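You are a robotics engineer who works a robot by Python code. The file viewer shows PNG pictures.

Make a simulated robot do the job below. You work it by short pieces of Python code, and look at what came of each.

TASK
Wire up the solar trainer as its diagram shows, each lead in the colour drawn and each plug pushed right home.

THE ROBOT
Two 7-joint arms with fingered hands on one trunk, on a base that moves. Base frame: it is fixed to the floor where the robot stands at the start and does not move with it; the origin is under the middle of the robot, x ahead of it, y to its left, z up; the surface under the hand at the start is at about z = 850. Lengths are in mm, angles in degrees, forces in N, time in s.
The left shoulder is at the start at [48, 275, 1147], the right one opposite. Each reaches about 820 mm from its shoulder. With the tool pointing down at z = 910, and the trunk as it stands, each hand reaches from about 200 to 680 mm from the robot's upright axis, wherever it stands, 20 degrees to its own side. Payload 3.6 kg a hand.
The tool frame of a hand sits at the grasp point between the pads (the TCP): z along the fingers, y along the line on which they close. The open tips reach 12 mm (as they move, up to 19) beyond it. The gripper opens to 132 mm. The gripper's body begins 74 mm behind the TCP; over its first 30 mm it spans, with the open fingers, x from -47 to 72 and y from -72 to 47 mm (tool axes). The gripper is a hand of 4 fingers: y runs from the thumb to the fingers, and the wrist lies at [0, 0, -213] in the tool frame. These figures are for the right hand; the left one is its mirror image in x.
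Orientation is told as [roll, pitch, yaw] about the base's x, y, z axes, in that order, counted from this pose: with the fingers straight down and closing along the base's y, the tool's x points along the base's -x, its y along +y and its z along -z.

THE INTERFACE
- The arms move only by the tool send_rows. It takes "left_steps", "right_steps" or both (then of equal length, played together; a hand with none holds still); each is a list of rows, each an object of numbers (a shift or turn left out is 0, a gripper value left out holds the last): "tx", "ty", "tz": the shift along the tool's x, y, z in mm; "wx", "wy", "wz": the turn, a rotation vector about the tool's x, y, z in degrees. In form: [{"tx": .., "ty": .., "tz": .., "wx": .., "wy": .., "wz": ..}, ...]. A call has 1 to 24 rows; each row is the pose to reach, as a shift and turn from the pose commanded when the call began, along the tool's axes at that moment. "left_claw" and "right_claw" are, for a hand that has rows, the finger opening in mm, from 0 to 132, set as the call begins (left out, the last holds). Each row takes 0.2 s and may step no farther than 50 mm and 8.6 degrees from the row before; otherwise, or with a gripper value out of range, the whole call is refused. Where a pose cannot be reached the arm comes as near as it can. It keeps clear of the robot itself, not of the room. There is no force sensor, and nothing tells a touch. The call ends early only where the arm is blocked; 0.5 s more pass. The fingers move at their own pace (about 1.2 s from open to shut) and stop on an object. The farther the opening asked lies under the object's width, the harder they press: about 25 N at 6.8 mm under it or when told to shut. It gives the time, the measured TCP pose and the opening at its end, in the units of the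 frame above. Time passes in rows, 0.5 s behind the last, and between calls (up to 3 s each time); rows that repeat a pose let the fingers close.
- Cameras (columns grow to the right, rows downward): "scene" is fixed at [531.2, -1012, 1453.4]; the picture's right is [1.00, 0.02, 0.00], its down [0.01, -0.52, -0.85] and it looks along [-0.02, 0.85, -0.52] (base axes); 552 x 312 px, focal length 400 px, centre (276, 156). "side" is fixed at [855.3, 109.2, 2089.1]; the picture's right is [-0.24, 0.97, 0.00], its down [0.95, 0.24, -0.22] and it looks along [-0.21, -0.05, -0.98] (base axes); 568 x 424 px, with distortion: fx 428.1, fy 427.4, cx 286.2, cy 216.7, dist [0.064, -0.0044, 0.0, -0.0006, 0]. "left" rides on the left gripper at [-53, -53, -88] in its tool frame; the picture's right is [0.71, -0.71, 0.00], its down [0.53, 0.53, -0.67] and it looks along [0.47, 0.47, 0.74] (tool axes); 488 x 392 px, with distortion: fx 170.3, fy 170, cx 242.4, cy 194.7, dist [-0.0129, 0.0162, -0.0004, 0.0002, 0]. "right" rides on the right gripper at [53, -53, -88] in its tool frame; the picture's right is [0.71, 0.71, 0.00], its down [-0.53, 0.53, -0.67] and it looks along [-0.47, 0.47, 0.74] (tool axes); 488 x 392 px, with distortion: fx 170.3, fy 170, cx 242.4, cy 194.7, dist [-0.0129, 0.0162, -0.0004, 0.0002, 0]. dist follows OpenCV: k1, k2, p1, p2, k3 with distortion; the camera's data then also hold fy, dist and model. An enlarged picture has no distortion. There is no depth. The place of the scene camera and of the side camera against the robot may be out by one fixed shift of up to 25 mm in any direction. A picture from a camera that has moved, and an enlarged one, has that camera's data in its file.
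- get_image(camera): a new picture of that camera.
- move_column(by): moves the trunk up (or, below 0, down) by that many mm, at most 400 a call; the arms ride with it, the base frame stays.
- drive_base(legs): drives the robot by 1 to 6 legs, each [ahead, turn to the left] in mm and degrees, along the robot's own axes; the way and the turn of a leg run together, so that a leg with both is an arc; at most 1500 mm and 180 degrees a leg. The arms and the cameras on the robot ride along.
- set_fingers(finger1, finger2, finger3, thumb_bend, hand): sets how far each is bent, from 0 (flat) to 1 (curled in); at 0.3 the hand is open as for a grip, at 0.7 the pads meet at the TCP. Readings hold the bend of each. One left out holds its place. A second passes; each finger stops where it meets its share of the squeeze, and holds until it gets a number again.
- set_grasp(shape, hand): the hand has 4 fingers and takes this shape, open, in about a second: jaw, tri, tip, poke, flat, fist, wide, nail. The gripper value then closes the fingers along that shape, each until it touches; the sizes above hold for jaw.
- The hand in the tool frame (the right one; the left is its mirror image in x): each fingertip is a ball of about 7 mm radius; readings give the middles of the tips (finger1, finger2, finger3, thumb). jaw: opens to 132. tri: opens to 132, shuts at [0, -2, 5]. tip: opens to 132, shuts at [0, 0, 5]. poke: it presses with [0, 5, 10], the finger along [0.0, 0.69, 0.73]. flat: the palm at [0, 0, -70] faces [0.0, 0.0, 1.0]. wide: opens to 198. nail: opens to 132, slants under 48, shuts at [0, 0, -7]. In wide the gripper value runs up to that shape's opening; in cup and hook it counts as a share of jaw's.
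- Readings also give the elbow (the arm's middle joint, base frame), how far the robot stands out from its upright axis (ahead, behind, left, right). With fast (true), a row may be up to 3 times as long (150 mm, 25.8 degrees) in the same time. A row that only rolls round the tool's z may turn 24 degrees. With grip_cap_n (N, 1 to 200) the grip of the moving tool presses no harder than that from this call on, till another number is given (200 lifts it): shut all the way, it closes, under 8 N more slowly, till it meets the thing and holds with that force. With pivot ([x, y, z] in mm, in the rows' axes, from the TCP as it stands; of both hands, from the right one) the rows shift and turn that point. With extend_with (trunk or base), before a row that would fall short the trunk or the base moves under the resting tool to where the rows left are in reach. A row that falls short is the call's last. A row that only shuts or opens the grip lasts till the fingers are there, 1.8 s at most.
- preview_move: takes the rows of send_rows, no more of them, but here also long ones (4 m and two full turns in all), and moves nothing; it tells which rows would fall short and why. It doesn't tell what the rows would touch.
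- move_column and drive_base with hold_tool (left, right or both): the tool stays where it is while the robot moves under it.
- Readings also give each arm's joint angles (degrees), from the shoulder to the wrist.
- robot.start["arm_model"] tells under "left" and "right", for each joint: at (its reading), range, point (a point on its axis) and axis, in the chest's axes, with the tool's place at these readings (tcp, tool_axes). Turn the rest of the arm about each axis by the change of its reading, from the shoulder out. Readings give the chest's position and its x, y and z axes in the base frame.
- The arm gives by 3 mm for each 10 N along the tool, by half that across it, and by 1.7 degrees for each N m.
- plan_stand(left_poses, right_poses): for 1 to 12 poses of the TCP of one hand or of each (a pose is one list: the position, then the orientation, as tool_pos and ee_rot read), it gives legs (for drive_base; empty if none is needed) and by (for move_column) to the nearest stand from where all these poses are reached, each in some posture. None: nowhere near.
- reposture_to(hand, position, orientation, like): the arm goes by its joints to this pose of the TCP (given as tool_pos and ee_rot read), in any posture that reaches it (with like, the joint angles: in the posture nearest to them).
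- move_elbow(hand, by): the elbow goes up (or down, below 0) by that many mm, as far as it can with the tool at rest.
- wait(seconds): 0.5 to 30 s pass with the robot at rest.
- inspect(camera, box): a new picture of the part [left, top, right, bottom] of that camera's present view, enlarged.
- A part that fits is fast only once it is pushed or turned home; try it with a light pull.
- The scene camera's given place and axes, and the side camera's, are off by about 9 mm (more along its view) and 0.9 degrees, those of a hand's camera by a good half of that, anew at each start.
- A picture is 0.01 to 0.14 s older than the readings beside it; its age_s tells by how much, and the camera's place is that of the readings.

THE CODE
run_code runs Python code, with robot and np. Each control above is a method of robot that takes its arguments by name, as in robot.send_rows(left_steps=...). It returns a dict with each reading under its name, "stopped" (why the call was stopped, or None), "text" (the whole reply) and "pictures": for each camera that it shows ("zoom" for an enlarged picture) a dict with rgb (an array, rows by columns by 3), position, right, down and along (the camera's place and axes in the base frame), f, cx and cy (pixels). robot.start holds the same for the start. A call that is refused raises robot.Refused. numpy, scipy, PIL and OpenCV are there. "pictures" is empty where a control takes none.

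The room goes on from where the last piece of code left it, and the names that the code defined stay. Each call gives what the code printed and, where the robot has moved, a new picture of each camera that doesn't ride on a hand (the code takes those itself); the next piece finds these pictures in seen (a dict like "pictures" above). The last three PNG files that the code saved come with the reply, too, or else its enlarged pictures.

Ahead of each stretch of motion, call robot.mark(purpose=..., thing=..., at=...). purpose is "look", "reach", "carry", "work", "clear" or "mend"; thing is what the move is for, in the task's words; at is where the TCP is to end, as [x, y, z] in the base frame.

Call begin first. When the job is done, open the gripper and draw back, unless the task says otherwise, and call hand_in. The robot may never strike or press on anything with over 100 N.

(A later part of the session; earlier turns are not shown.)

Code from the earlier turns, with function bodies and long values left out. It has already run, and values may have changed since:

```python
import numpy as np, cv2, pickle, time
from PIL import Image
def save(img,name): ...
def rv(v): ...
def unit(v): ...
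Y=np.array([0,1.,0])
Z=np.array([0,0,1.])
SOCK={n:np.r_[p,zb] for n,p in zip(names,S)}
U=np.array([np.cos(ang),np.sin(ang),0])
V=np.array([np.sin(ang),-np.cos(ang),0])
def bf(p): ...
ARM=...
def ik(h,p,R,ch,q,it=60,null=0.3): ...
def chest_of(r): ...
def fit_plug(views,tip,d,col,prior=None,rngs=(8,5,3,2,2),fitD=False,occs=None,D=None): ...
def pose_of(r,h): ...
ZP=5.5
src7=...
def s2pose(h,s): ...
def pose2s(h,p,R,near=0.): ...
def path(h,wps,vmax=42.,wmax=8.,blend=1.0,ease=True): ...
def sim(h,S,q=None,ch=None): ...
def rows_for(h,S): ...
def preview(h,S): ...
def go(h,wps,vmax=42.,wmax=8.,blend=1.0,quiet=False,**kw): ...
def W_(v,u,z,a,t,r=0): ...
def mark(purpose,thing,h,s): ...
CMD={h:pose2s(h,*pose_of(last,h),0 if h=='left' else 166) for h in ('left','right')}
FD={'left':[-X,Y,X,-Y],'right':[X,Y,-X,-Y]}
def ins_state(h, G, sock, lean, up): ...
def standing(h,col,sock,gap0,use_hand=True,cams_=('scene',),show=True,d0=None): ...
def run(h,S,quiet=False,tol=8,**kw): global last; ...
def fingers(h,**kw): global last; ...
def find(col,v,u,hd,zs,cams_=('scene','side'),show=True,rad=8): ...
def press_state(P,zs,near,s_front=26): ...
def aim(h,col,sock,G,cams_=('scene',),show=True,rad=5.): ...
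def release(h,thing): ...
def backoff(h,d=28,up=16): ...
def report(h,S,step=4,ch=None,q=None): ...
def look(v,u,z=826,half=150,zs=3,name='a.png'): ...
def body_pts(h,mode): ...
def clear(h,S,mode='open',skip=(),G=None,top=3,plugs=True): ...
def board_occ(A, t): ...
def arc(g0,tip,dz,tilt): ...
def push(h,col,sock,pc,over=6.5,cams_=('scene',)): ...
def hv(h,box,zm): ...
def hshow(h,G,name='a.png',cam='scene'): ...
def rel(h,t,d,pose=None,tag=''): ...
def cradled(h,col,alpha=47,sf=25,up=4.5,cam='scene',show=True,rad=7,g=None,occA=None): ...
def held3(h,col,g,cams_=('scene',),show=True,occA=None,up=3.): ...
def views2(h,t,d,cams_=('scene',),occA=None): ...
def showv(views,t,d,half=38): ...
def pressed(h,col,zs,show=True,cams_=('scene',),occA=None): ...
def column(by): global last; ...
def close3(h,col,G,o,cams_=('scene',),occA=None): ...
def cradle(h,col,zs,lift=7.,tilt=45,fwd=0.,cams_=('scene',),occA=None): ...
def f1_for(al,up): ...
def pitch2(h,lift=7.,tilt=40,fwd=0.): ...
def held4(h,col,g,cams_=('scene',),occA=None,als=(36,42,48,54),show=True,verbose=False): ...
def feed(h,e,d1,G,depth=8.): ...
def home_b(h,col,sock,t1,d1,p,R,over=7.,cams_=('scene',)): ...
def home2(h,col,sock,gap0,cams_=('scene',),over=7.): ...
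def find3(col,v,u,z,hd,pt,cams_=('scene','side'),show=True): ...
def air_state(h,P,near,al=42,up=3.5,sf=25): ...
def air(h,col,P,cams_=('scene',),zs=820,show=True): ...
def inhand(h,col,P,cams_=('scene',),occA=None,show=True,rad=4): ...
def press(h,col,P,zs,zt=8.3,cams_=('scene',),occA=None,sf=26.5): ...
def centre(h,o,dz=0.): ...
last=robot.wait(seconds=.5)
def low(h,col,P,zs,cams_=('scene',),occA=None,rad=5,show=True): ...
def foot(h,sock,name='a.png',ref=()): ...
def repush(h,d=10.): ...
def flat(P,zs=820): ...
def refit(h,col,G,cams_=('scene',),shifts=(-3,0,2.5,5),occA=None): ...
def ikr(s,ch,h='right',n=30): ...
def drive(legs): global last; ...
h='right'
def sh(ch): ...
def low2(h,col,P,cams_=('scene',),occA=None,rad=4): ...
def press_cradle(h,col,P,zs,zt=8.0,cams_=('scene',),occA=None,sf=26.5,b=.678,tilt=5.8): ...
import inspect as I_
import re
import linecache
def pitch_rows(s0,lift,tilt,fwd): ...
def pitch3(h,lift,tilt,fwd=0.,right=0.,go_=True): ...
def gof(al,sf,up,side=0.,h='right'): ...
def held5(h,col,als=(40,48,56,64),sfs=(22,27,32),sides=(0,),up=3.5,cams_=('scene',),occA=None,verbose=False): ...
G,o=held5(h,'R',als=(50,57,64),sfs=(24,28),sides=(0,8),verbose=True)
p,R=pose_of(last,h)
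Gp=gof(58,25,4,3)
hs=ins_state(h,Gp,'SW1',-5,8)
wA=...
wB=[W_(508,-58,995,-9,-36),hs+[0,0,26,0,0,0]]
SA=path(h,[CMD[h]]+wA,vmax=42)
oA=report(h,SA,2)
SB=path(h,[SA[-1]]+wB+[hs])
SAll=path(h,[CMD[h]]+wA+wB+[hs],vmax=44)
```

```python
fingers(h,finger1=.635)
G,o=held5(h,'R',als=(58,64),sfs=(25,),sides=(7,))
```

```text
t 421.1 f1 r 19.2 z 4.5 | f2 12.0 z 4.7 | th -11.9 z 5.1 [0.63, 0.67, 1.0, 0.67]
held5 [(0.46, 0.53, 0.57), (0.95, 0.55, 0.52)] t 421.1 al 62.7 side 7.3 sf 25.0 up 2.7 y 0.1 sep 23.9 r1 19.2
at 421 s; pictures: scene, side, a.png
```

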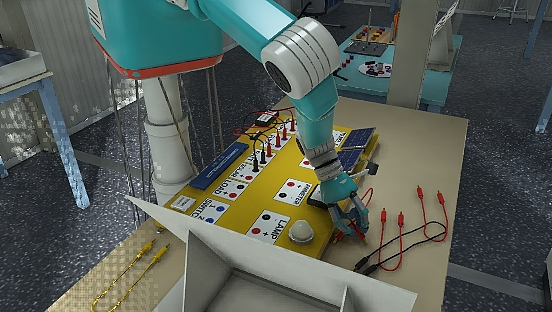

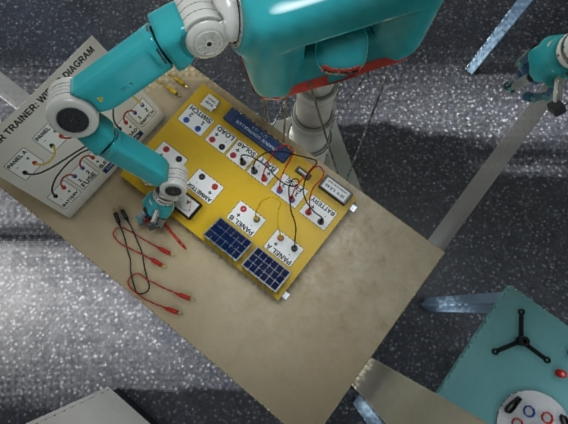

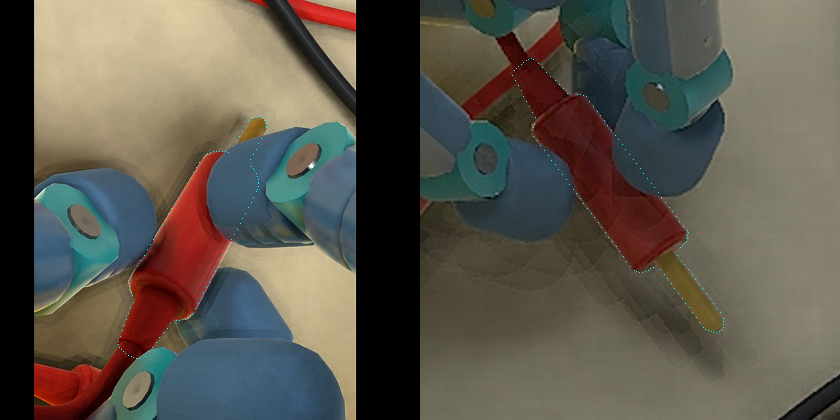

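```python
hs=ins_state(h,gof(60,25,4,5),'SW1',4,8)
wB=[W_(508,-58,998,-4,-34),hs+[0,0,34,0,0,0],hs+[0,0,8,0,0,0]]
SAll=path(h,[CMD[h]]+wA+wB,vmax=38); print(len(SAll),preview(h,SAll))
fingers(h,finger2=.684,thumb_bend=.684)
G,o=refit(h,'R',G,shifts=(0,)); i0=np.array(Image.open('a.png')); save(i0,'b.png')
if o['sep']>19.4 and o['up']<4.8 and len(SAll)<=24:
    mark('carry','red lead to SWITCH 1',h,hs)
    run(h,SAll); print(last['right_fingertips'],last['right_bend'])
    G,o=held5(h,'R',als=(50,58,66),sfs=(25,),sides=(4,))
    look(560,20,z=856,half=140,name='c.png')
```

```text
24 every row is in reach
t 422.4 f1 r 19.2 z 4.5 | f2 10.1 z 6.3 | th -9.8 z 4.7 [0.63, 0.68, 1.0, 0.67]
refit [(0.11, 0.21, 0.01), (0.05, 0.12, 0.52)] t 422.4 al 63.1 side 6.6 sf 25.3 up 3.1 y 0.5 sep 19.9 r1 19.2
t 427.6 at [477.7 -85.2 905.4] [  3.8 -29.9   4.8] err [ 1.9 -1.2 -1. ] q [  6 100 -91 130 -98  17 -24]
[[19.2, 0.2, 4.5], [0.1, 10.1, 6.3], [17.3, 0.1, -38.8], [-0.4, -9.8, 4.7]] [0.63, 0.68, 1.0, 0.67]
held5 [(0.9, 0.43, 0.56), (0.5, 0.19, 0.0)] t 427.6 al 62.0 side 3.0 sf 25.3 up 4.8 y -0.1 sep 19.9 r1 19.2
at 428 s; pictures: scene, side, b.png, a.png, c.png
```

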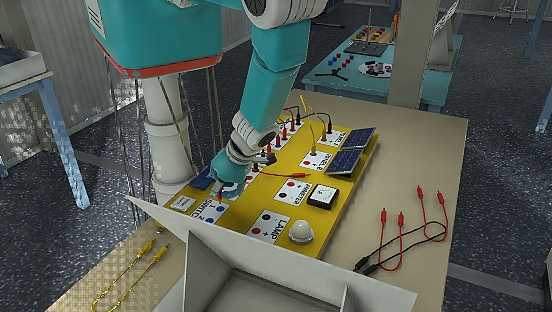

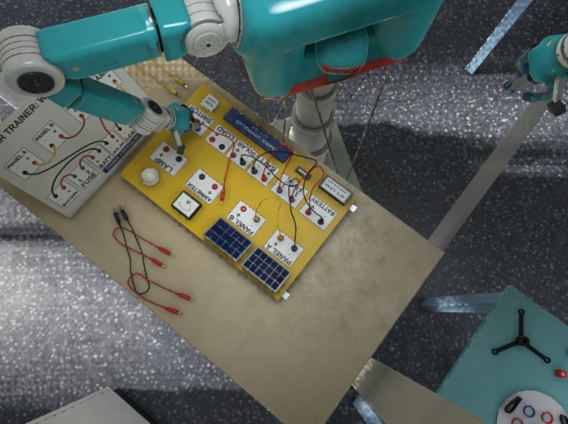

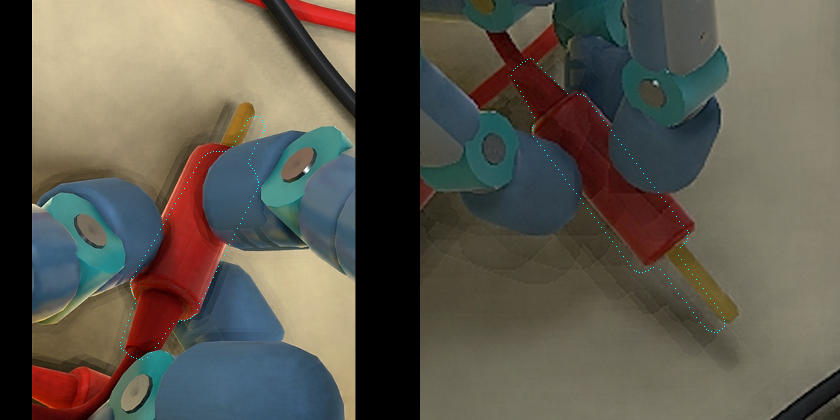

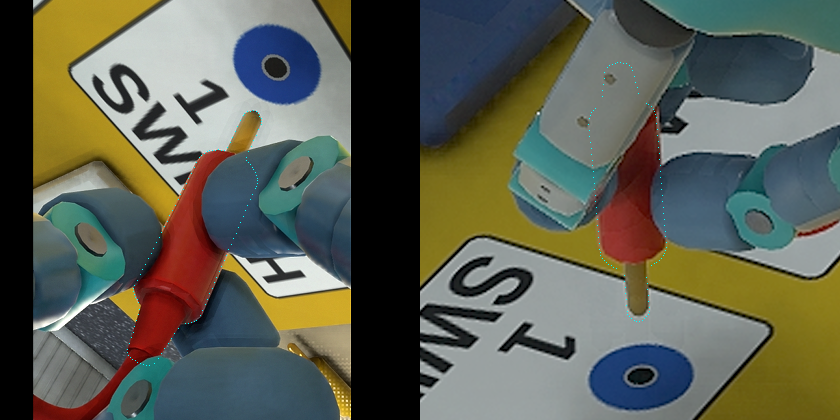

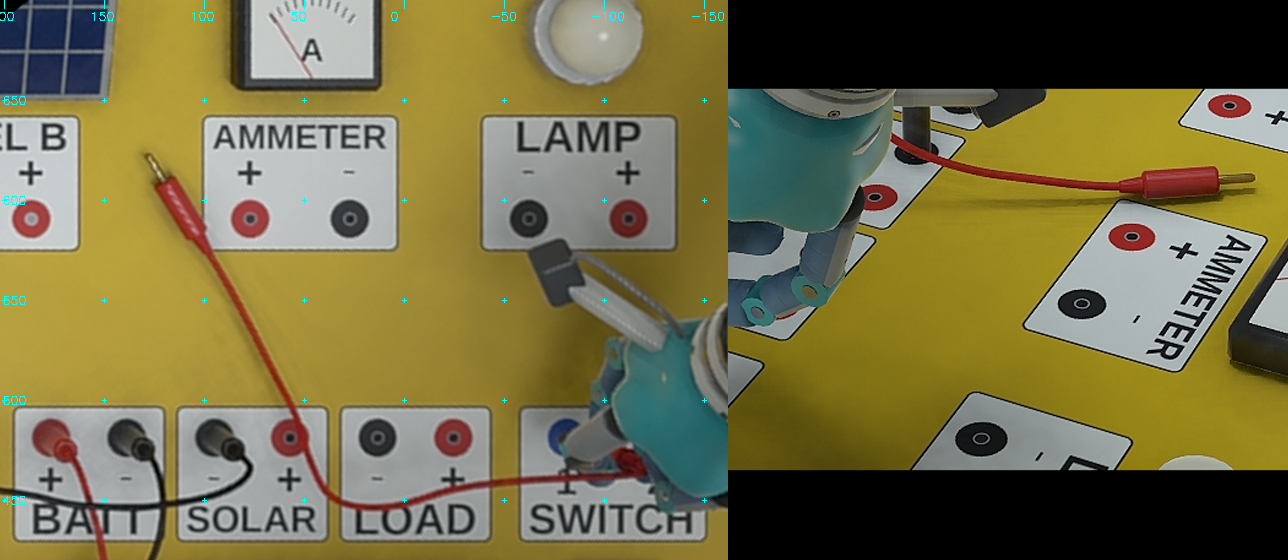

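```python
e,d1,G,views=aim(h,'R','SW1',G); _=rel(h,SOCK['SW1']+e,d1)
```

```text
t 427.6 pnp [-0.6  1.5 -0.6] 2 | tip-socket [ 1.16 -0.26 15.66] lean [-1.9  1.6] [(0.91, 0.4, 0.56), (0.96, 0.41, 0.0)] | in hand [23.5  2.2 39.6] shift [ 0.  -0.  -0.1] off [ 4.3 -0.1 -2.3]
 t 427.6 al 61.9 side 3.0 sf 23.8 up 5.0 y 0.2 sep 19.9 r1 19.2
at 428 s; pictures: a.png
```

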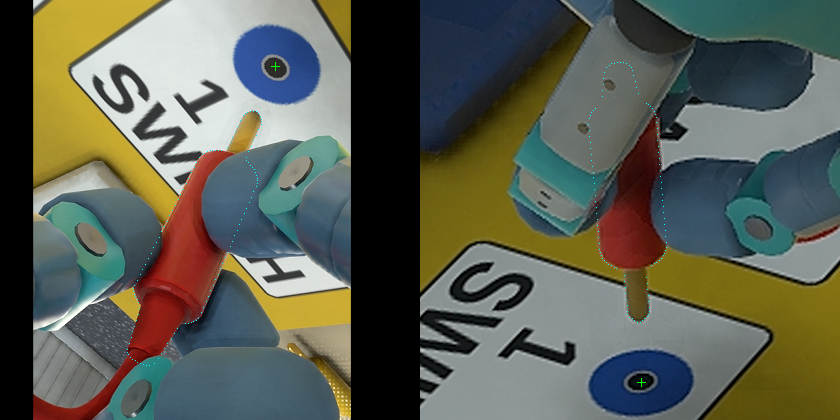

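```python
mark('work','red plug into SWITCH 1',h,CMD[h]-[0,0,23,0,0,0])
feed(h,e,d1,G,depth=7.5); t1,d1,gap,_=standing(h,'R','SW1',10.5)
print(last['right_fingertips'])
```

```text
t 429.5 at [476.7 -82.9 885.1] [  4.  -27.9   3.1] err [ 3.5 -0.3  2. ] q [   8   96  -94  128 -111   18   -9]
t 429.5 SW1 gap 10.96 lean [2.22 0.38] [(0.05, 0.39, 0.57), (0.38, 0.41, 0.0)] pinch rel. socket [-3.41 -0.   35.42]
[[19.1, -0.4, 5.5], [-0.2, 8.7, 5.4], [17.3, 0.1, -38.8], [-0.2, -9.8, 3.5]]
at 430 s; pictures: scene, side, a.png
```

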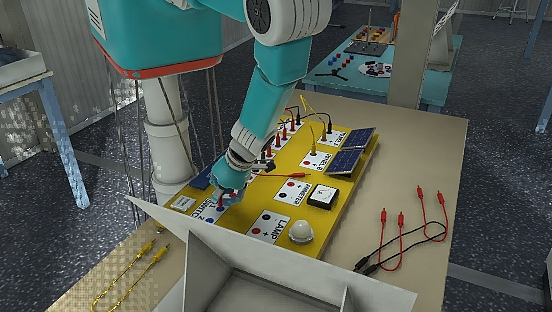

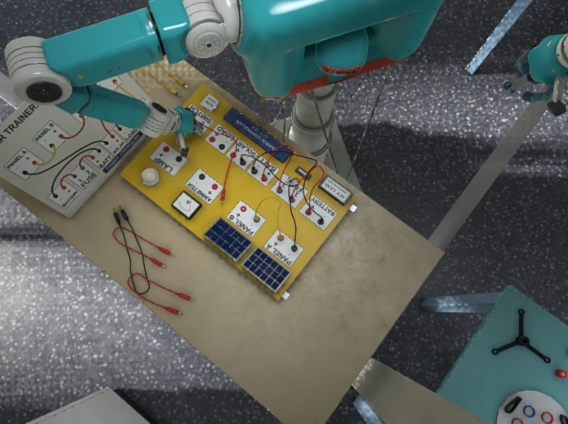

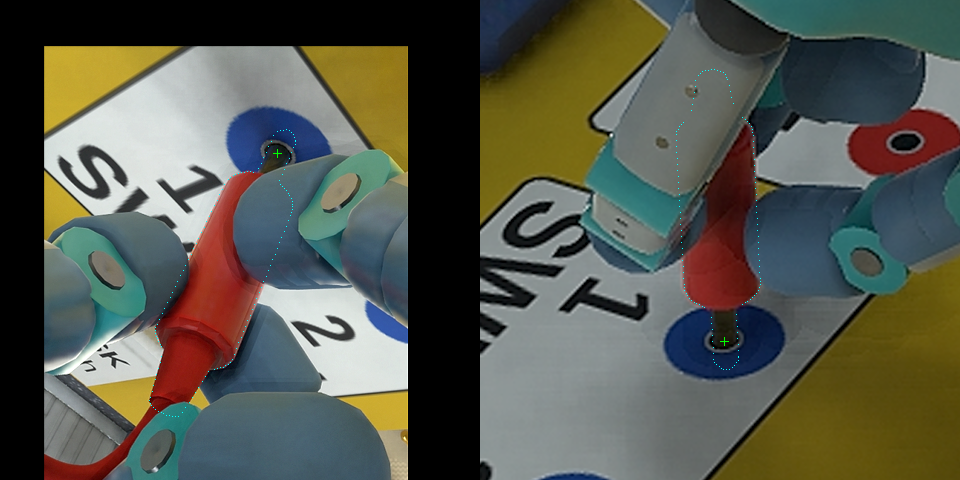

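```python
def home3(h,col,sock,gap0,cams_=('scene',),over=8.,tilt=-42.):
    fingers(h,finger1=.57,finger2=.648,thumb_bend=.648)
    t1,d1,gap,(p,R)=standing(h,col,sock,gap0,cams_=cams_)
    assert 3<gap<12.5 and abs(d1[2])>.99, 'plug not standing'
    pc=p+R[:,2]*ZP; top=t1-d1*(48+6.8); top[:2]=top[:2]*.6+SOCK[sock][:2]*.4
    s0=CMD[h].copy(); s1=s0.copy(); s1[:3]+=top-pc+Z*.6; s1[5]=0
    if tilt is not None: s1[4]=min(s1[4],tilt)
    if s0[4]-s1[4]>6:
        D=s1-s0; S=[s0+np.r_[D[:3]*a,D[3:]*b] for a,b in ((.12,.25),(.4,.6),(.75,.87),(1,1))]
    else:
        a=s0*.5+s1*.5; a[5]=s0[5]*.6; S=[a,s1]
    run(h,S,quiet=True)
    t1,d1,gap,(p,R)=standing(h,col,sock,gap,cams_=cams_,d0=d1); i0=np.array(Image.open('a.png'))
    assert 3<gap<12.5 and abs(d1[2])>.99, 'plug not standing'
    gap=home_b(h,col,sock,t1,d1,p,R,over,cams_); i1=np.array(Image.open('a.png'))
    save(cv2.resize(np.vstack([i0,i1]),None,fx=.75,fy=.75,interpolation=cv2.INTER_AREA),'a.png')
    return gap
gap=home3(h,'R','SW1',gap); foot(h,'SW1','b.png')
```

```text
t 430.6 f1 r 30.5 z 5.1 | f2 17.5 z 5.6 | th -16.9 z 4.8 [0.56, 0.64, 1.0, 0.64]
t 430.6 SW1 gap 10.96 lean [1.14 2.97] [(0.08, 0.65, 0.73), (0.42, 0.58, 0.0)] pinch rel. socket [-2.93 -0.16 34.5 ]
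t 431.7 SW1 gap 10.91 lean [1.35 3.41] [(0.16, 0.69, 0.75), (0.42, 0.6, 0.0)] pinch rel. socket [ 0.09  1.79 50.06]
tips off the shoulder place [-0.99 -1.33  0.43]
t 432.6 f1 r 30.5 z 5.1 | f2 8.7 z 5.7 | th -7.8 z 5.1 [0.56, 0.69, 1.0, 0.68]
t 435.0 at [480.2 -83.4 886.5] [  4.1 -41.8  -0.1] err [ 3.5 -0.8 -1. ] q [ 13  92 -94 118 -66  32 -48]
t 435.0 SW1 gap 0.04 lean [1.41 0.09] [(0.04, 0.6, 0.0), (0.0, 0.61, 0.0)] pinch rel. socket [-0.48 -0.75 37.55]
at 435 s; pictures: scene, side, a.png, b.png
```

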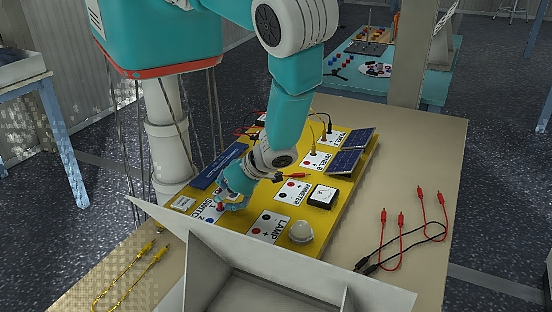

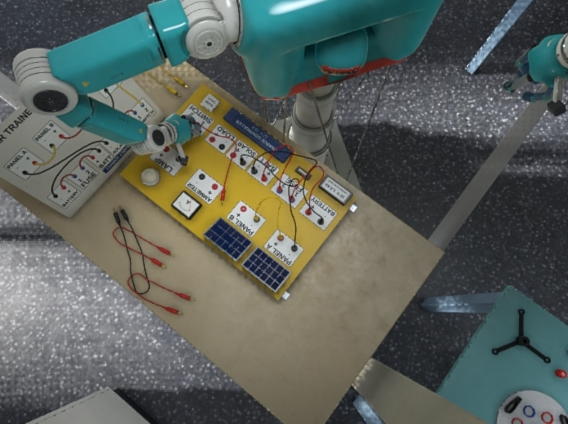

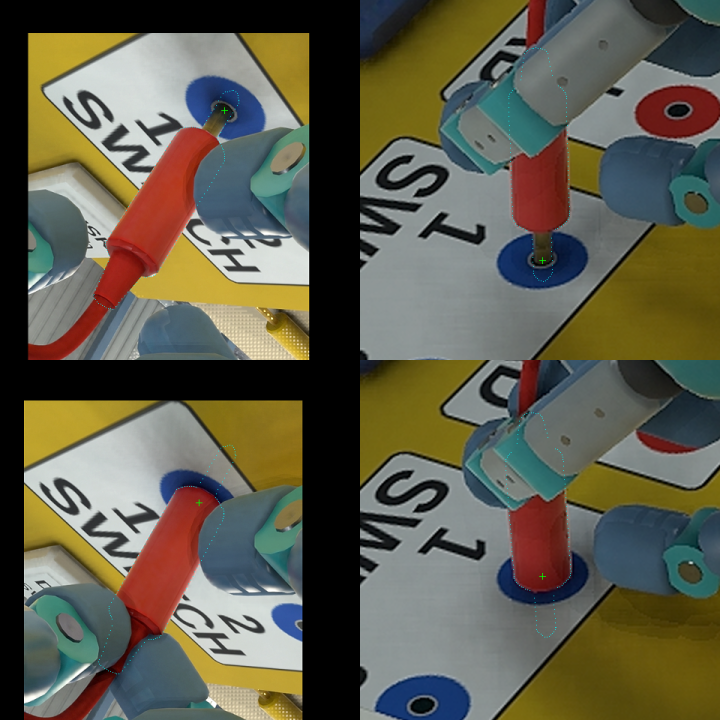

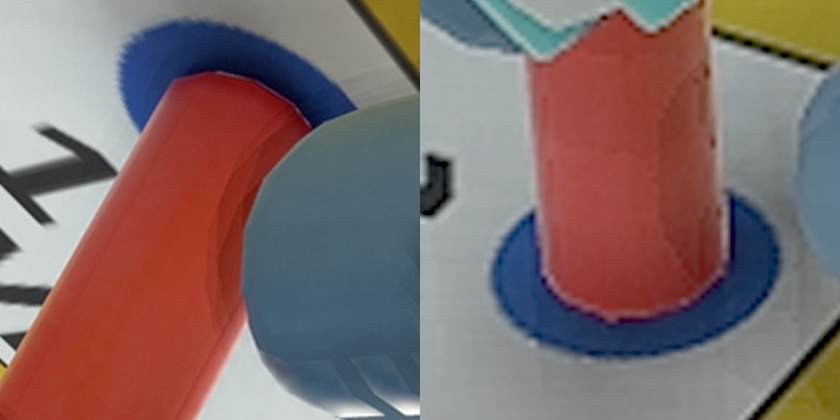

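```python
P0=find('R',624,128,30,850); P=flat(P0,850); g=press_state(P,850,0); hov=g+[0,0,15,0,0,0]
wps=[backoff(h,28,16),W_(560,10,930,18,-22),hov+np.r_[-U*14+Z*26,-2,-4,0],hov]
S=path(h,[CMD[h]]+wps); o_=report(h,S,2); print(preview(h,S))
print(clear(h,S[2:],'open'))
S2=pitch_rows(g,6,41,0); o2=report(h,[g]+S2,1,q=o_[-1][0]); print(preview(h,S+[g]+S2)); print(clear(h,S2,'cradle',top=4))
```

```text
found tip [622.92 129.72 856.11] heading 31.9 pitch -0.1 mid z 856.1 [(1.0, 1.0, 0.86), (0.5, 0.94, 0.88)]
rows 9 max err 0.0 min margin 10
[493 -76 896] [  5. -40.] [ 14  94 -92 120 -69  33 -44] 0.0 elbow [ 687 -158 1332] wrist [ 631  -64 1064]
[539 -24 920] [ 13. -28.] [ 23  98 -88 128 -90  39 -24] 0.0 elbow [ 692 -148 1356] wrist [ 640   -1 1112]
[566  30 922] [ 21. -16.] [  27   94  -82  132 -110   47   -7] 0.0 elbow [ 701 -132 1341] wrist [ 624   52 1131]
[582  77 903] [28. -3.] [  26   86  -79  134 -131   56    5] 0.0 elbow [ 706 -115 1300] wrist [ 593   84 1121]
[587 108 874] [32.  5.] [  21   77  -76  130 -146   61    8] 0.0 elbow [ 700 -105 1253] wrist [ 571   98 1091]
[587 108 874] [32.  5.] [  21   77  -76  130 -146   61    8] 0.0 elbow [ 700 -105 1253] wrist [ 571   98 1091]
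every row is in reach
[(16.7, 'board', 6, 'c5'), (28.9, 'pan0', 6, 'c2'), (45.2, 'pan1', 6, 'c1')]
rows 7 max err 80.6 min margin 0
[587 108 859] [32.  5.] [  19   75  -74  127 -147   60    7] 0.0 elbow [ 695 -107 1240] wrist [ 571   98 1076]
[587 108 860] [32.  9.] [  15   74  -72  129 -154   63    9] 0.0 elbow [ 688 -117 1232] wrist [ 557   89 1076]
[587 108 862] [32. 16.] [  -8   66  -48  131 -164   71   -2] 0.9 elbow [ 634 -172 1185] wrist [ 538   77 1073]
[587 108 863] [32. 23.] [  -6   74  -52  132 -164   67    5] 56.8 elbow [ 654 -175 1224] wrist [ 553   55 1080]
[587 108 864] [32. 30.] [ -36   51  -16  131 -164   64  -29] 80.6 elbow [ 519 -254 1166] wrist [ 548   20 1075]
[587 108 865] [32. 37.] [ -44  -23   16  128 -164   48 -113] 21.2 elbow [ 214  -71 1095] wrist [ 483   16 1034]
[587 108 865] [32. 41.] [ -46  -23   13  126 -164   41 -114] 15.1 elbow [ 207  -76 1101] wrist [ 470   16 1025]
[587 108 865] [32. 41.] [ -46  -23   13  126 -164   41 -114] 15.1 elbow [ 207  -76 1101] wrist [ 470   16 1025]
right hand would fall short: row 13, 14, 15, 16 (row 13: joint 5 at its end (1 is at the shoulder); short by 2.0 mm and 8.0 degrees; another posture of the arm reaches the last pose; with extend_with the robot looks for a place from which the rows are in reach)
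[(3.5, 'board', 0, 'c5'), (25.0, 'pan0', 0, 'c2'), (26.1, 'SOL-', 5, 'body-100'), (33.5, 'table', 0, 'c5')]
at 435 s; pictures: scene, side, b.png
```

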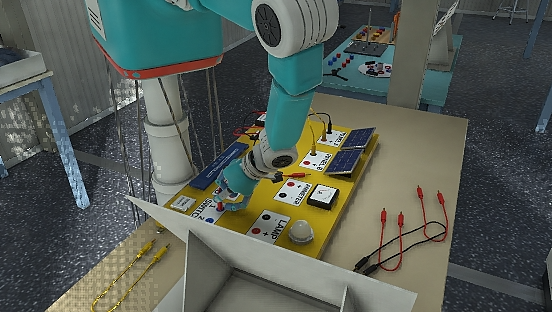

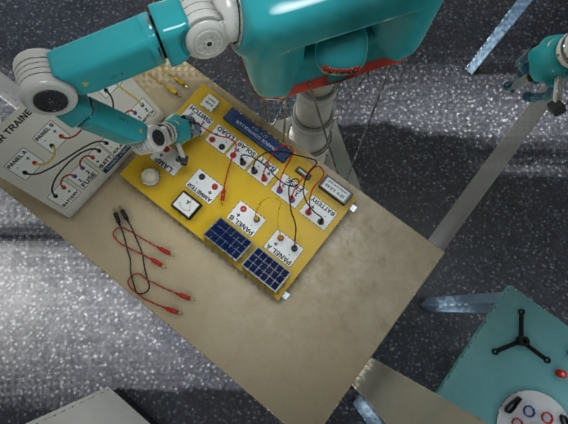

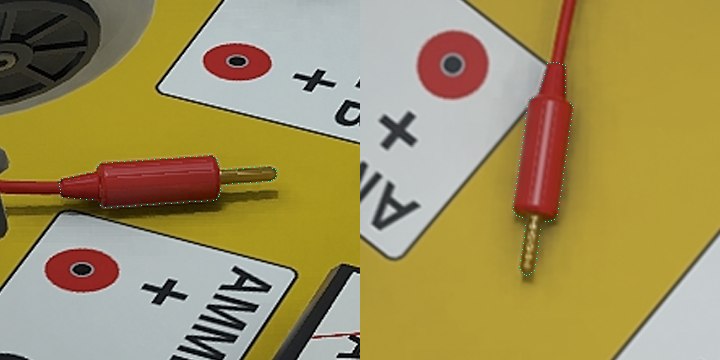

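```python
def chest_rel(turn=0.,ahead=0.,dz=0.):
    c,Rc=chest_of(last); b=np.r_[last['robot x, y, heading'][:2],0]; hd0=last['robot x, y, heading'][2]; Rz=rv([0,0,turn])
    return b+np.array([np.cos(np.radians(hd0)),np.sin(np.radians(hd0)),0])*ahead+Rz@(c-b)+Z*dz,Rz@Rc
def trial(S,ch,q0=None):
    q0=np.array(last[h+'_joint angles']) if q0 is None else q0
    q=ik(h,*s2pose(h,S[0]),ch,q0,it=60)[0]; o=sim(h,S,q,ch); return max(x[1] for x in o),min(x[2] for x in o),o
hsL=ins_state(h,gof(52,25,3.5),'LOAD+',5,8)
Sp=[g]+pitch_rows(g,8,39,0)
Sc=path(h,[Sp[-1],W_(575,80,905,26,15),W_(520,10,950,12,-28),hsL+[0,0,22,0,0,0],hsL,hsL-[0,0,12,0,4,0]])
Sa=path(h,[CMD[h]]+wps)
for turn in (-20,-30,-40,-50):
    out=[]
    for dz in (-60,-110,-160,-210):
        ch=chest_rel(turn,0,dz); e_,m_,o_=trial([hov]+Sp+Sc,ch); out.append('dz%d E%.0f m%.0f'%(dz,e_,m_))
    print(turn,out)
for rl in (-20,-12,12,20):
  for dh in (0,-12):
    Sr=[s+[0,0,0,dh*min(1,i/4),0,rl*min(1,i/4)] for i,s in enumerate([g]+pitch_rows(g,10,35,10))]
    e_,m_,o_=trial(Sr,chest_of(last),q0=np.array([21,77,-76,130,-146,61,8.])); print('roll',rl,dh,round(e_),round(m_),o_[-1][0].round())
```

```text
-20 ['dz-60 E27 m0', 'dz-110 E22 m0', 'dz-160 E72 m0', 'dz-210 E111 m0']
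-30 ['dz-60 E21 m0', 'dz-110 E15 m0', 'dz-160 E0 m0', 'dz-210 E21 m0']
-40 ['dz-60 E52 m0', 'dz-110 E4 m0', 'dz-160 E0 m6', 'dz-210 E0 m6']
-50 ['dz-60 E6 m0', 'dz-110 E0 m3', 'dz-160 E0 m10', 'dz-210 E0 m15']
roll -20 0 0 0 [  58.   43. -134.  127. -163.   97.   58.]
roll -20 -12 0 4 [  49.   49. -118.  125. -158.  101.   53.]
roll -12 0 6 0 [  67.   36. -147.  128. -164.   91.   76.]
roll -12 -12 0 0 [  56.   48. -129.  128. -163.   95.   66.]
roll 12 0 0 0 [ -43.   -6.   10.  128. -163.   53.  -89.]
roll 12 -12 16 0 [ -41.  -23.   18.  128. -164.   52.  -97.]
roll 20 0 0 2 [ -45.   14.    2.  126. -157.   43.  -69.]
roll 20 -12 0 0 [ -44.  -10.   10.  127. -162.   48.  -80.]
at 435 s; pictures: none, as the robot has not moved
```

```python
def column(by,hold=None):
    global last
    m0={k:pose2s(k,*pose_of(last,k),CMD[k][3]) for k in CMD}
    last=robot.move_column(by=by,**({'hold_tool':hold} if hold else {})); print('column',last['stopped'],last['trunk travel left (down, up)'],bf(np.array(last['chest position'])),last['clock'])
    for k in CMD:
        m1=pose2s(k,*pose_of(last,k),CMD[k][3]); print(k,bf((m1-m0[k])[:3]).round(1),(m1-m0[k])[3:].round(1),np.round(last[k+'_joint angles'])); CMD[k]=CMD[k]+(m1-m0[k])
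def drive(legs,hold=None):
    global last
    last=robot.drive_base(legs=legs,**({'hold_tool':hold} if hold else {})); b=last['robot x, y, heading']; print('drive',last['stopped'],bf(np.r_[b[:2],0]).round(1),'heading %.1f'%(b[2]+24.135),last['clock'])
    for k in CMD: CMD[k]=pose2s(k,*pose_of(last,k),CMD[k][3]+(0 if k==hold else sum(l[1] for l in legs))); print(k,bf(CMD[k][:3]).round(),CMD[k][3:].round(1),np.round(last[k+'_joint angles']))
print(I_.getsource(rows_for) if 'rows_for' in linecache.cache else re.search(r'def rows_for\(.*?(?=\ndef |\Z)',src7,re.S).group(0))
up1=hov+np.r_[V*6-U*8+Z*42,0,-8,0]
wps=[backoff(h,28,16),W_(565,10,935,18,-24),up1]
S=path(h,[CMD[h]]+wps); o_=report(h,S,0); print(preview(h,S))
q=o_[-1][0]
for tn in (-12,-24,-36,-48):
    q,e_,m_,pts=ik(h,*s2pose(h,up1),chest_rel(tn,0,0),q,it=30,null=.15); print(tn,q.round(),round(e_,1),round(m_))
for dz in (-60,-120,-170):
    q,e_,m_,pts=ik(h,*s2pose(h,up1),chest_rel(-48,0,dz),q,it=30,null=.15); print(dz,q.round(),round(e_,1),round(m_),bf(pts[3]).round())
o_=report(h,[hov]+Sp+Sc,2,ch=chest_rel(-48,0,-170),q=q)
```

```text
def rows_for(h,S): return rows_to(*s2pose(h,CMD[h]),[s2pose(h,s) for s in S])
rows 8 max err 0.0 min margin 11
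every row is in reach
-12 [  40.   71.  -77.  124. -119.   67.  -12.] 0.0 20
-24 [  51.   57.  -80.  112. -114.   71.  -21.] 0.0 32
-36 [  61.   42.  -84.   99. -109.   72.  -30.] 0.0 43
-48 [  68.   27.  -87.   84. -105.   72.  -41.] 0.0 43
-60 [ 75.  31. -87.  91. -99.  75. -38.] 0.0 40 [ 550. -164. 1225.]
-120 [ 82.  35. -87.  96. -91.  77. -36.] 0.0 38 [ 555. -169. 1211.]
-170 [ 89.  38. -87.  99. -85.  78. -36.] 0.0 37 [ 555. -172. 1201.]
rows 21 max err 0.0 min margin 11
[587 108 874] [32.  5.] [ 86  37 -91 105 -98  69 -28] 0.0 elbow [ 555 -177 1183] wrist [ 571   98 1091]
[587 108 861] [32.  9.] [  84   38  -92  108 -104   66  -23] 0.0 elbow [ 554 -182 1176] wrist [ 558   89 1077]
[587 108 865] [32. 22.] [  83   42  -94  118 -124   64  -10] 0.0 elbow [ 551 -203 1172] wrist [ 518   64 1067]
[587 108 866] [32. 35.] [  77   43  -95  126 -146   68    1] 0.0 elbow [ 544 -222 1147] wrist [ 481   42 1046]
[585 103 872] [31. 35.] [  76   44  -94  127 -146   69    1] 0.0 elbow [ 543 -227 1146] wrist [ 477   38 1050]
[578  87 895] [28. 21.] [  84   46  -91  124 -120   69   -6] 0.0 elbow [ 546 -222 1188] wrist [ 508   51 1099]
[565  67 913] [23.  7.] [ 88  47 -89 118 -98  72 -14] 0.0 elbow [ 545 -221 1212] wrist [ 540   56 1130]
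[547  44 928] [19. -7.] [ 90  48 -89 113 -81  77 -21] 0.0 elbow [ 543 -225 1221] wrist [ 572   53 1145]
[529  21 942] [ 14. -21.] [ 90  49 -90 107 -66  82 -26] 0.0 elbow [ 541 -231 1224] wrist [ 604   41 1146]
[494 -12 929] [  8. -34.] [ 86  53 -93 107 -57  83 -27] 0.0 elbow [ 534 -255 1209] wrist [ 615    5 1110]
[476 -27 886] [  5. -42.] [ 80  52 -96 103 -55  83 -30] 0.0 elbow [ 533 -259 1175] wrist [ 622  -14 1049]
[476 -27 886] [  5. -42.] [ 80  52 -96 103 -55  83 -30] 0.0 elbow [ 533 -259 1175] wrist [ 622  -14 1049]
at 435 s; pictures: scene, side
```

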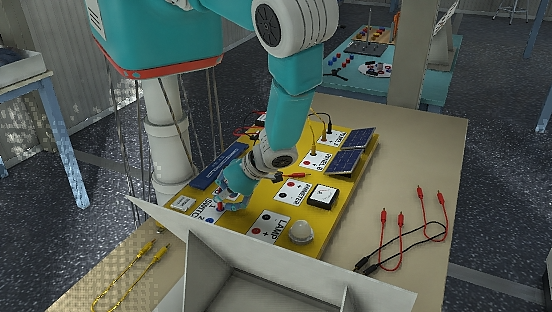

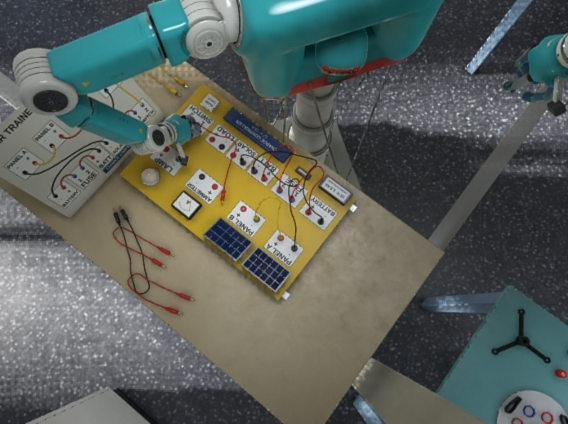

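```python
release(h,'red plug in SWITCH 1')
mark('reach','other plug of the red lead, for LOAD +',h,hov)
go(h,wps)
drive([[0,-48]],hold='right')
column(-170,hold='right')
P0=find('R',623,130,32,850,cams_=('scene',),show=False)
```

```text
t 436.0 f1 r 37.8 z 5.7 | f2 16.4 z 4.3 | th -17.4 z 4.8 [0.51, 0.64, 1.0, 0.64]
t 438.1 at [597.6  98.1 916.2] [31.7 -3.1 -0.1] err [ 4.4 -1.4  0.5] q [  35   86  -84  132 -126   56    0]
drive None [163.7 175.2   0. ] heading 8.3 445.9
left [ 445.  444. 1304.] [ 30.3 -14.3   0.1] [ 78.  62. -38. 116. -56. 113.  14.]
right [603. 100. 915.] [32.1 -3.2 -0.1] [  63.   34.  -84.   89. -107.   74.  -44.]
column None [-441.0, 235.0] [ 171.14  176.62 1166.9 ] 449.1
left [  -0.4   -2.1 -169.7] [0. 0. 0.] [ 77.  60. -35. 117. -57. 115.  16.]
right [ 0.4 -0.3  0.1] [-0.3  0.1 -0. ] [ 77.  44. -73. 104. -93.  88. -39.]
found tip [623.12 129.6  856.15] heading 30.5 pitch 0.9 mid z 855.6 [(1.0, 1.0, 0.86)]
at 449 s; pictures: scene, side, 2168_zoom.png
```

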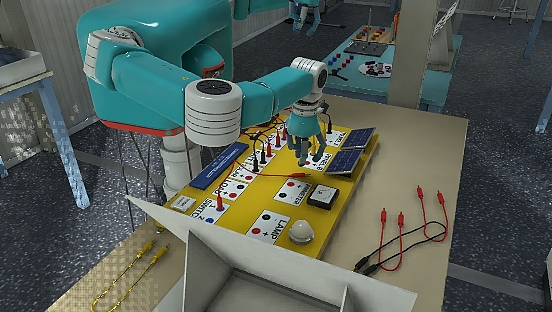

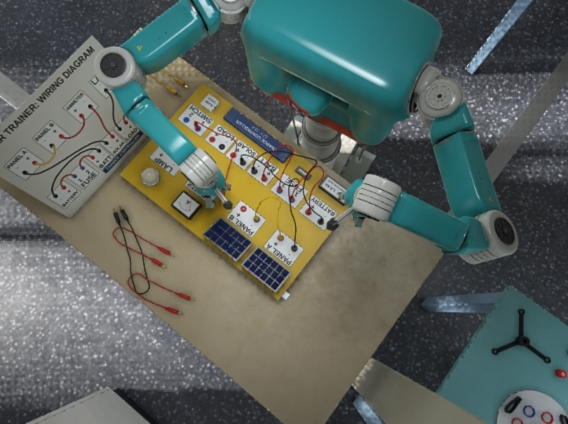

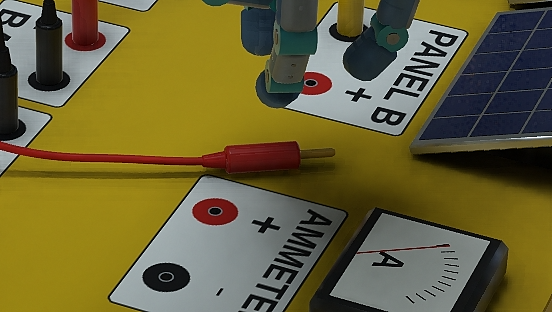

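```python
S=path(h,[CMD[h],hov]); print(preview(h,S+[g]+pitch_rows(g,8,39,0)))
go(h,[hov],vmax=30)
P=low(h,'R',P,850)
```

```text
every row is in reach
t 450.0 at [585.3 107.  874. ] [31.9  5.   0.1] err [-2.  -0.5  0.3] q [  72   45  -76  113 -106   81  -31]
low [(0.69, 0.89, 0.33)] moved [-0.7  0.8  0.1] t 450.0 al 5.0 side 0.4 sf 27.6 up -18.9 y -0.1 sep 33.8 r1 38.9
   pin y at finger 1: -0.3
at 450 s; pictures: scene, side, a.png
```

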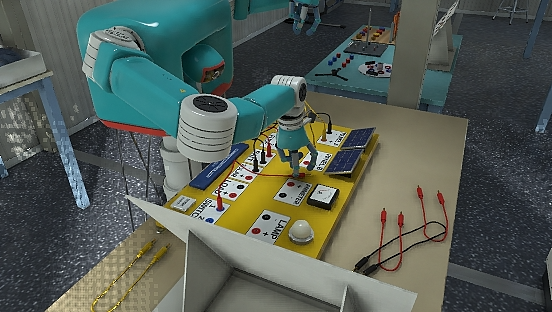

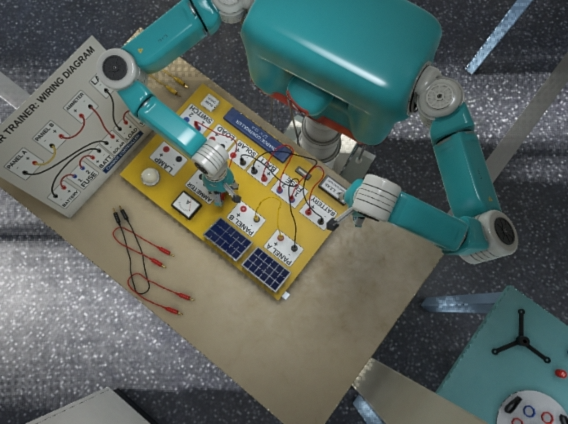

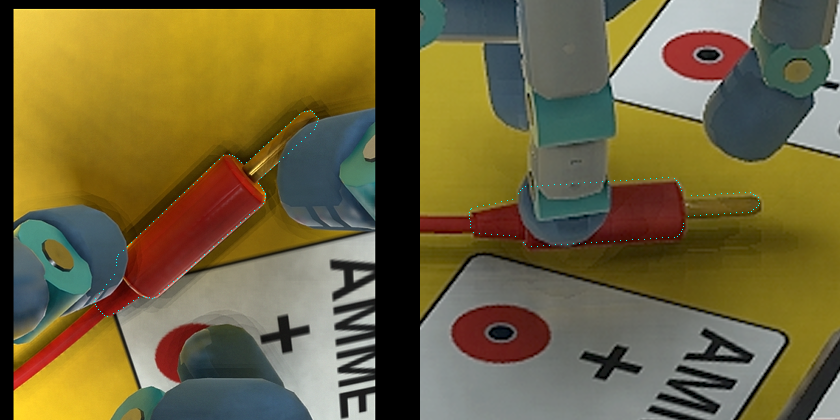

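```python
G,o=press_cradle(h,'R',P,850,zt=7.6,sf=26.8)
print(last['right_fingertips'],last['right_bend'])
```

```text
t 450.8 at [587.6 106.7 856.9] [31.9  5.9  0.1] err [-0.2 -1.9 -0.4] q [  71   44  -77  112 -109   80  -31]
t 452.4 f1 r 38.9 z 4.7 | f2 14.6 z 4.7 | th -13.0 z 5.2 [0.51, 0.66, 1.0, 0.66]
pressed(14) [(0.19, 0.67, 0.62), (0.41, 0.42, 0.7)] t 452.4 al 21.5 side 0.8 sf 27.4 up 6.1 y -2.5 sep 27.6 r1 38.9
[[38.9, -0.5, 4.7], [0.4, 14.6, 4.7], [17.3, 0.1, -38.8], [-0.1, -13.0, 5.2]] [0.51, 0.66, 1.0, 0.66]
at 452 s; pictures: scene, side, a.png
```

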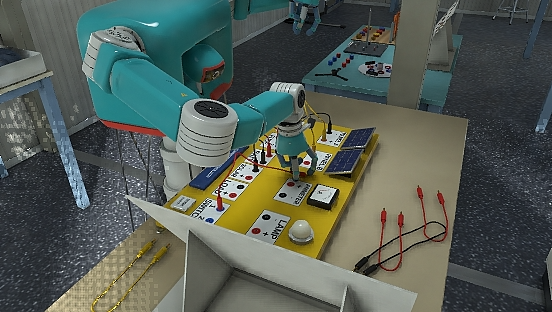

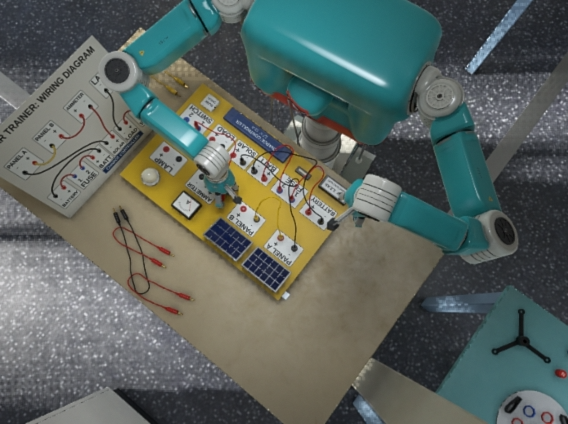

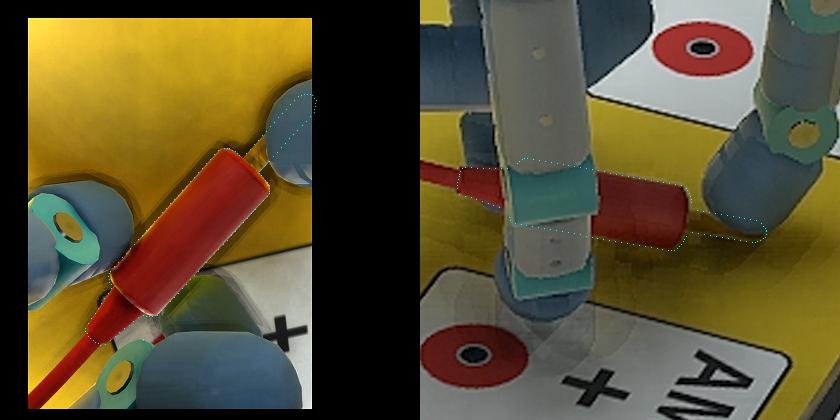

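```python
centre(h,dict(y=-1.9),1.4); print(last['right_fingertips'],last['right_bend'])
G,o=pressed(h,'R',850)
```

```text
t 453.1 at [585.5 110.2 858.7] [29.3  3.8 -0.1] err [-1.4  0.2 -0. ] q [  71   43  -77  110 -107   81  -29]
[[38.9, -0.5, 4.7], [0.4, 11.0, 6.0], [17.3, 0.1, -38.8], [-0.1, -11.4, 5.7]] [0.51, 0.67, 1.0, 0.67]
pressed(14) [(0.01, 0.81, 0.52), (0.42, 0.36, 0.1)] t 453.1 al 20.2 side 0.1 sf 25.9 up 4.0 y 0.2 sep 22.4 r1 38.9
at 453 s; pictures: scene, side, a.png
```

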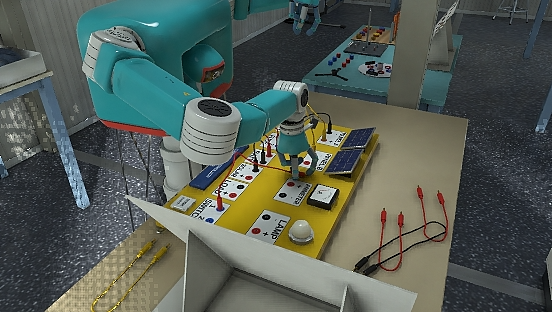

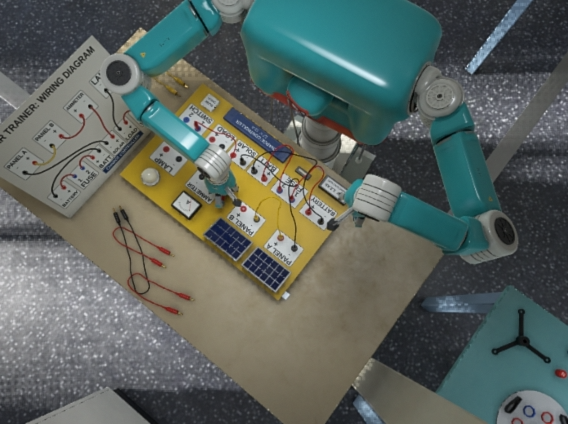

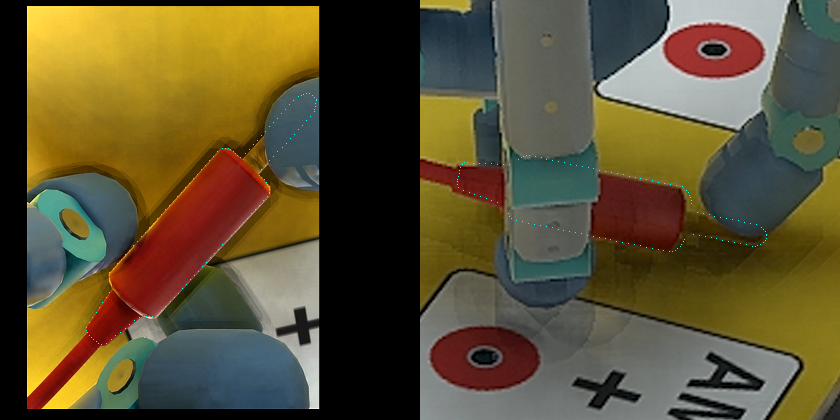

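```python
pitch2(h,5.,40)
G,o=held5(h,'R',als=(32,40,48,56),sfs=(26,),sides=(0,),verbose=True); print(last['right_fingertips'])
```

```text
t 455.1 at [585.8 110.4 864.2] [29.2 39.9  0.2] err [-1.1  0.3  0.4] q [  58   51  -81  133 -159   75   -8]
   4.52 t 455.1 al 34.9 side 0.4 sf 26.1 up 3.1 y -0.8 sep 24.1 r1 38.9
   3.57 t 455.1 al 37.8 side 1.9 sf 25.9 up 4.1 y -1.3 sep 24.1 r1 38.9
held5 [(0.52, 0.89, 0.61), (0.76, 0.42, 0.0)] t 455.1 al 34.8 side 0.4 sf 26.1 up 3.1 y -0.8 sep 24.1 r1 38.9
[[38.9, -0.5, 4.7], [0.1, 12.7, 3.9], [17.3, 0.1, -38.8], [-0.1, -11.4, 5.7]]
at 455 s; pictures: scene, side, a.png
```

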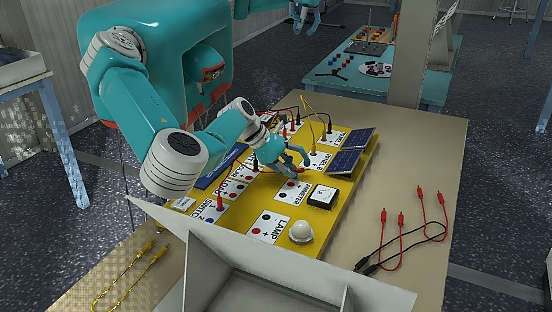

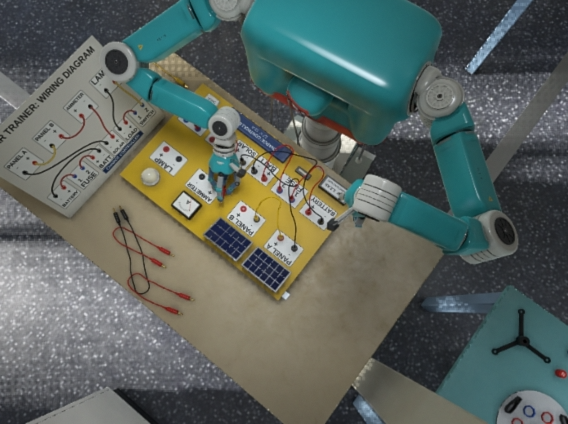

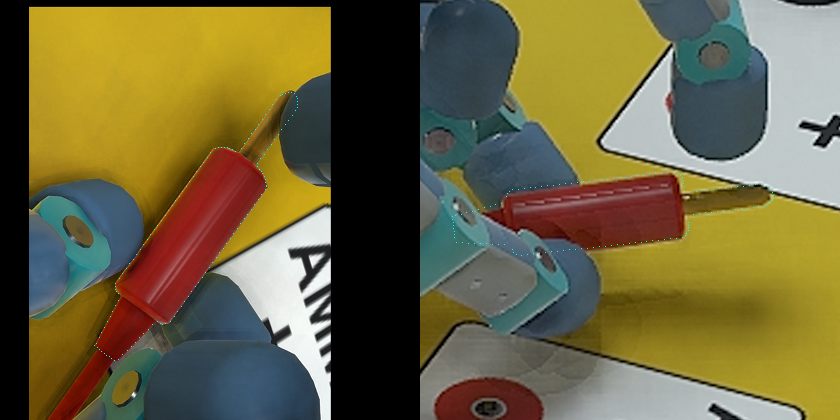

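```python
fingers(h,finger1=.611); G,o=held5(h,'R',als=(40,47),sfs=(25.5,),sides=(0,)); i0=np.array(Image.open('a.png'))
assert o['up']>.4 and o['sf']>21
fingers(h,finger2=.683,thumb_bend=.683); G,o=held5(h,'R',als=(o['al']-2,o['al']+3),sfs=(o['sf'],),sides=(o['side'],)); save(np.vstack([i0,np.array(Image.open('a.png'))]),'b.png')
hs=ins_state(h,G,'LOAD+',5,8)
wps=[W_(578,90,900,26,20),W_(528,18,975,14,-24),W_(486,-24,955,6,-41),hs+[0,0,22,0,0,0],hs]
S=path(h,[CMD[h]]+wps); print(len(S),preview(h,S),clear(h,S[1:],'grip',G=G))
if o['sep']>19.2 and 0<o['up']<5.5:
    mark('carry','red lead to LOAD +',h,hs); go(h,wps)
    e,d1,G,views=aim(h,'R','LOAD+',G); _=rel(h,SOCK['LOAD+']+e,d1)
```

```text
t 456.5 f1 r 22.3 z 5.0 | f2 11.7 z 6.6 | th -11.0 z 5.0 [0.61, 0.66, 1.0, 0.67]
held5 [(0.49, 0.56, 0.54), (1.0, 0.55, 0.0)] t 456.5 al 41.9 side 1.3 sf 24.4 up 2.2 y 0.3 sep 22.7 r1 22.3
t 458.0 f1 r 22.3 z 5.0 | f2 10.1 z 6.0 | th -10.4 z 3.7 [0.61, 0.67, 1.0, 0.66]
held5 [(0.16, 0.12, 0.21), (0.83, 0.52, 0.0)] t 458.0 al 40.5 side -1.5 sf 25.8 up 2.5 y 1.1 sep 20.5 r1 22.3
14 every row is in reach [(8.0, 'board', 12, 'pin'), (26.8, 'SW1', 12, 'c4'), (38.0, 'table', 12, 'pin')]
t 461.5 at [476.3 -26.5 897.9] [  5.1 -49.3  -1.4] err [-0.8 -0.3 -1.3] q [ 64  56 -76 102 -60 101 -28]
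t 461.5 pnp [-0.5  1.1  0.9] 2 | tip-socket [-3.49  2.86  7.84] lean [-3.4  4.5] [(0.91, 0.3, 0.48), (1.0, 0.27, 0.76)] | in hand [31.6 -4.2 31.2] shift [-1.6 -4.1  1.1] off [ 2.1  0.5 -2.1]
 t 461.5 al 43.7 side -6.2 sf 24.7 up 2.2 y 1.1 sep 20.5 r1 22.3
at 461 s; pictures: scene, side, b.png, a.png
```

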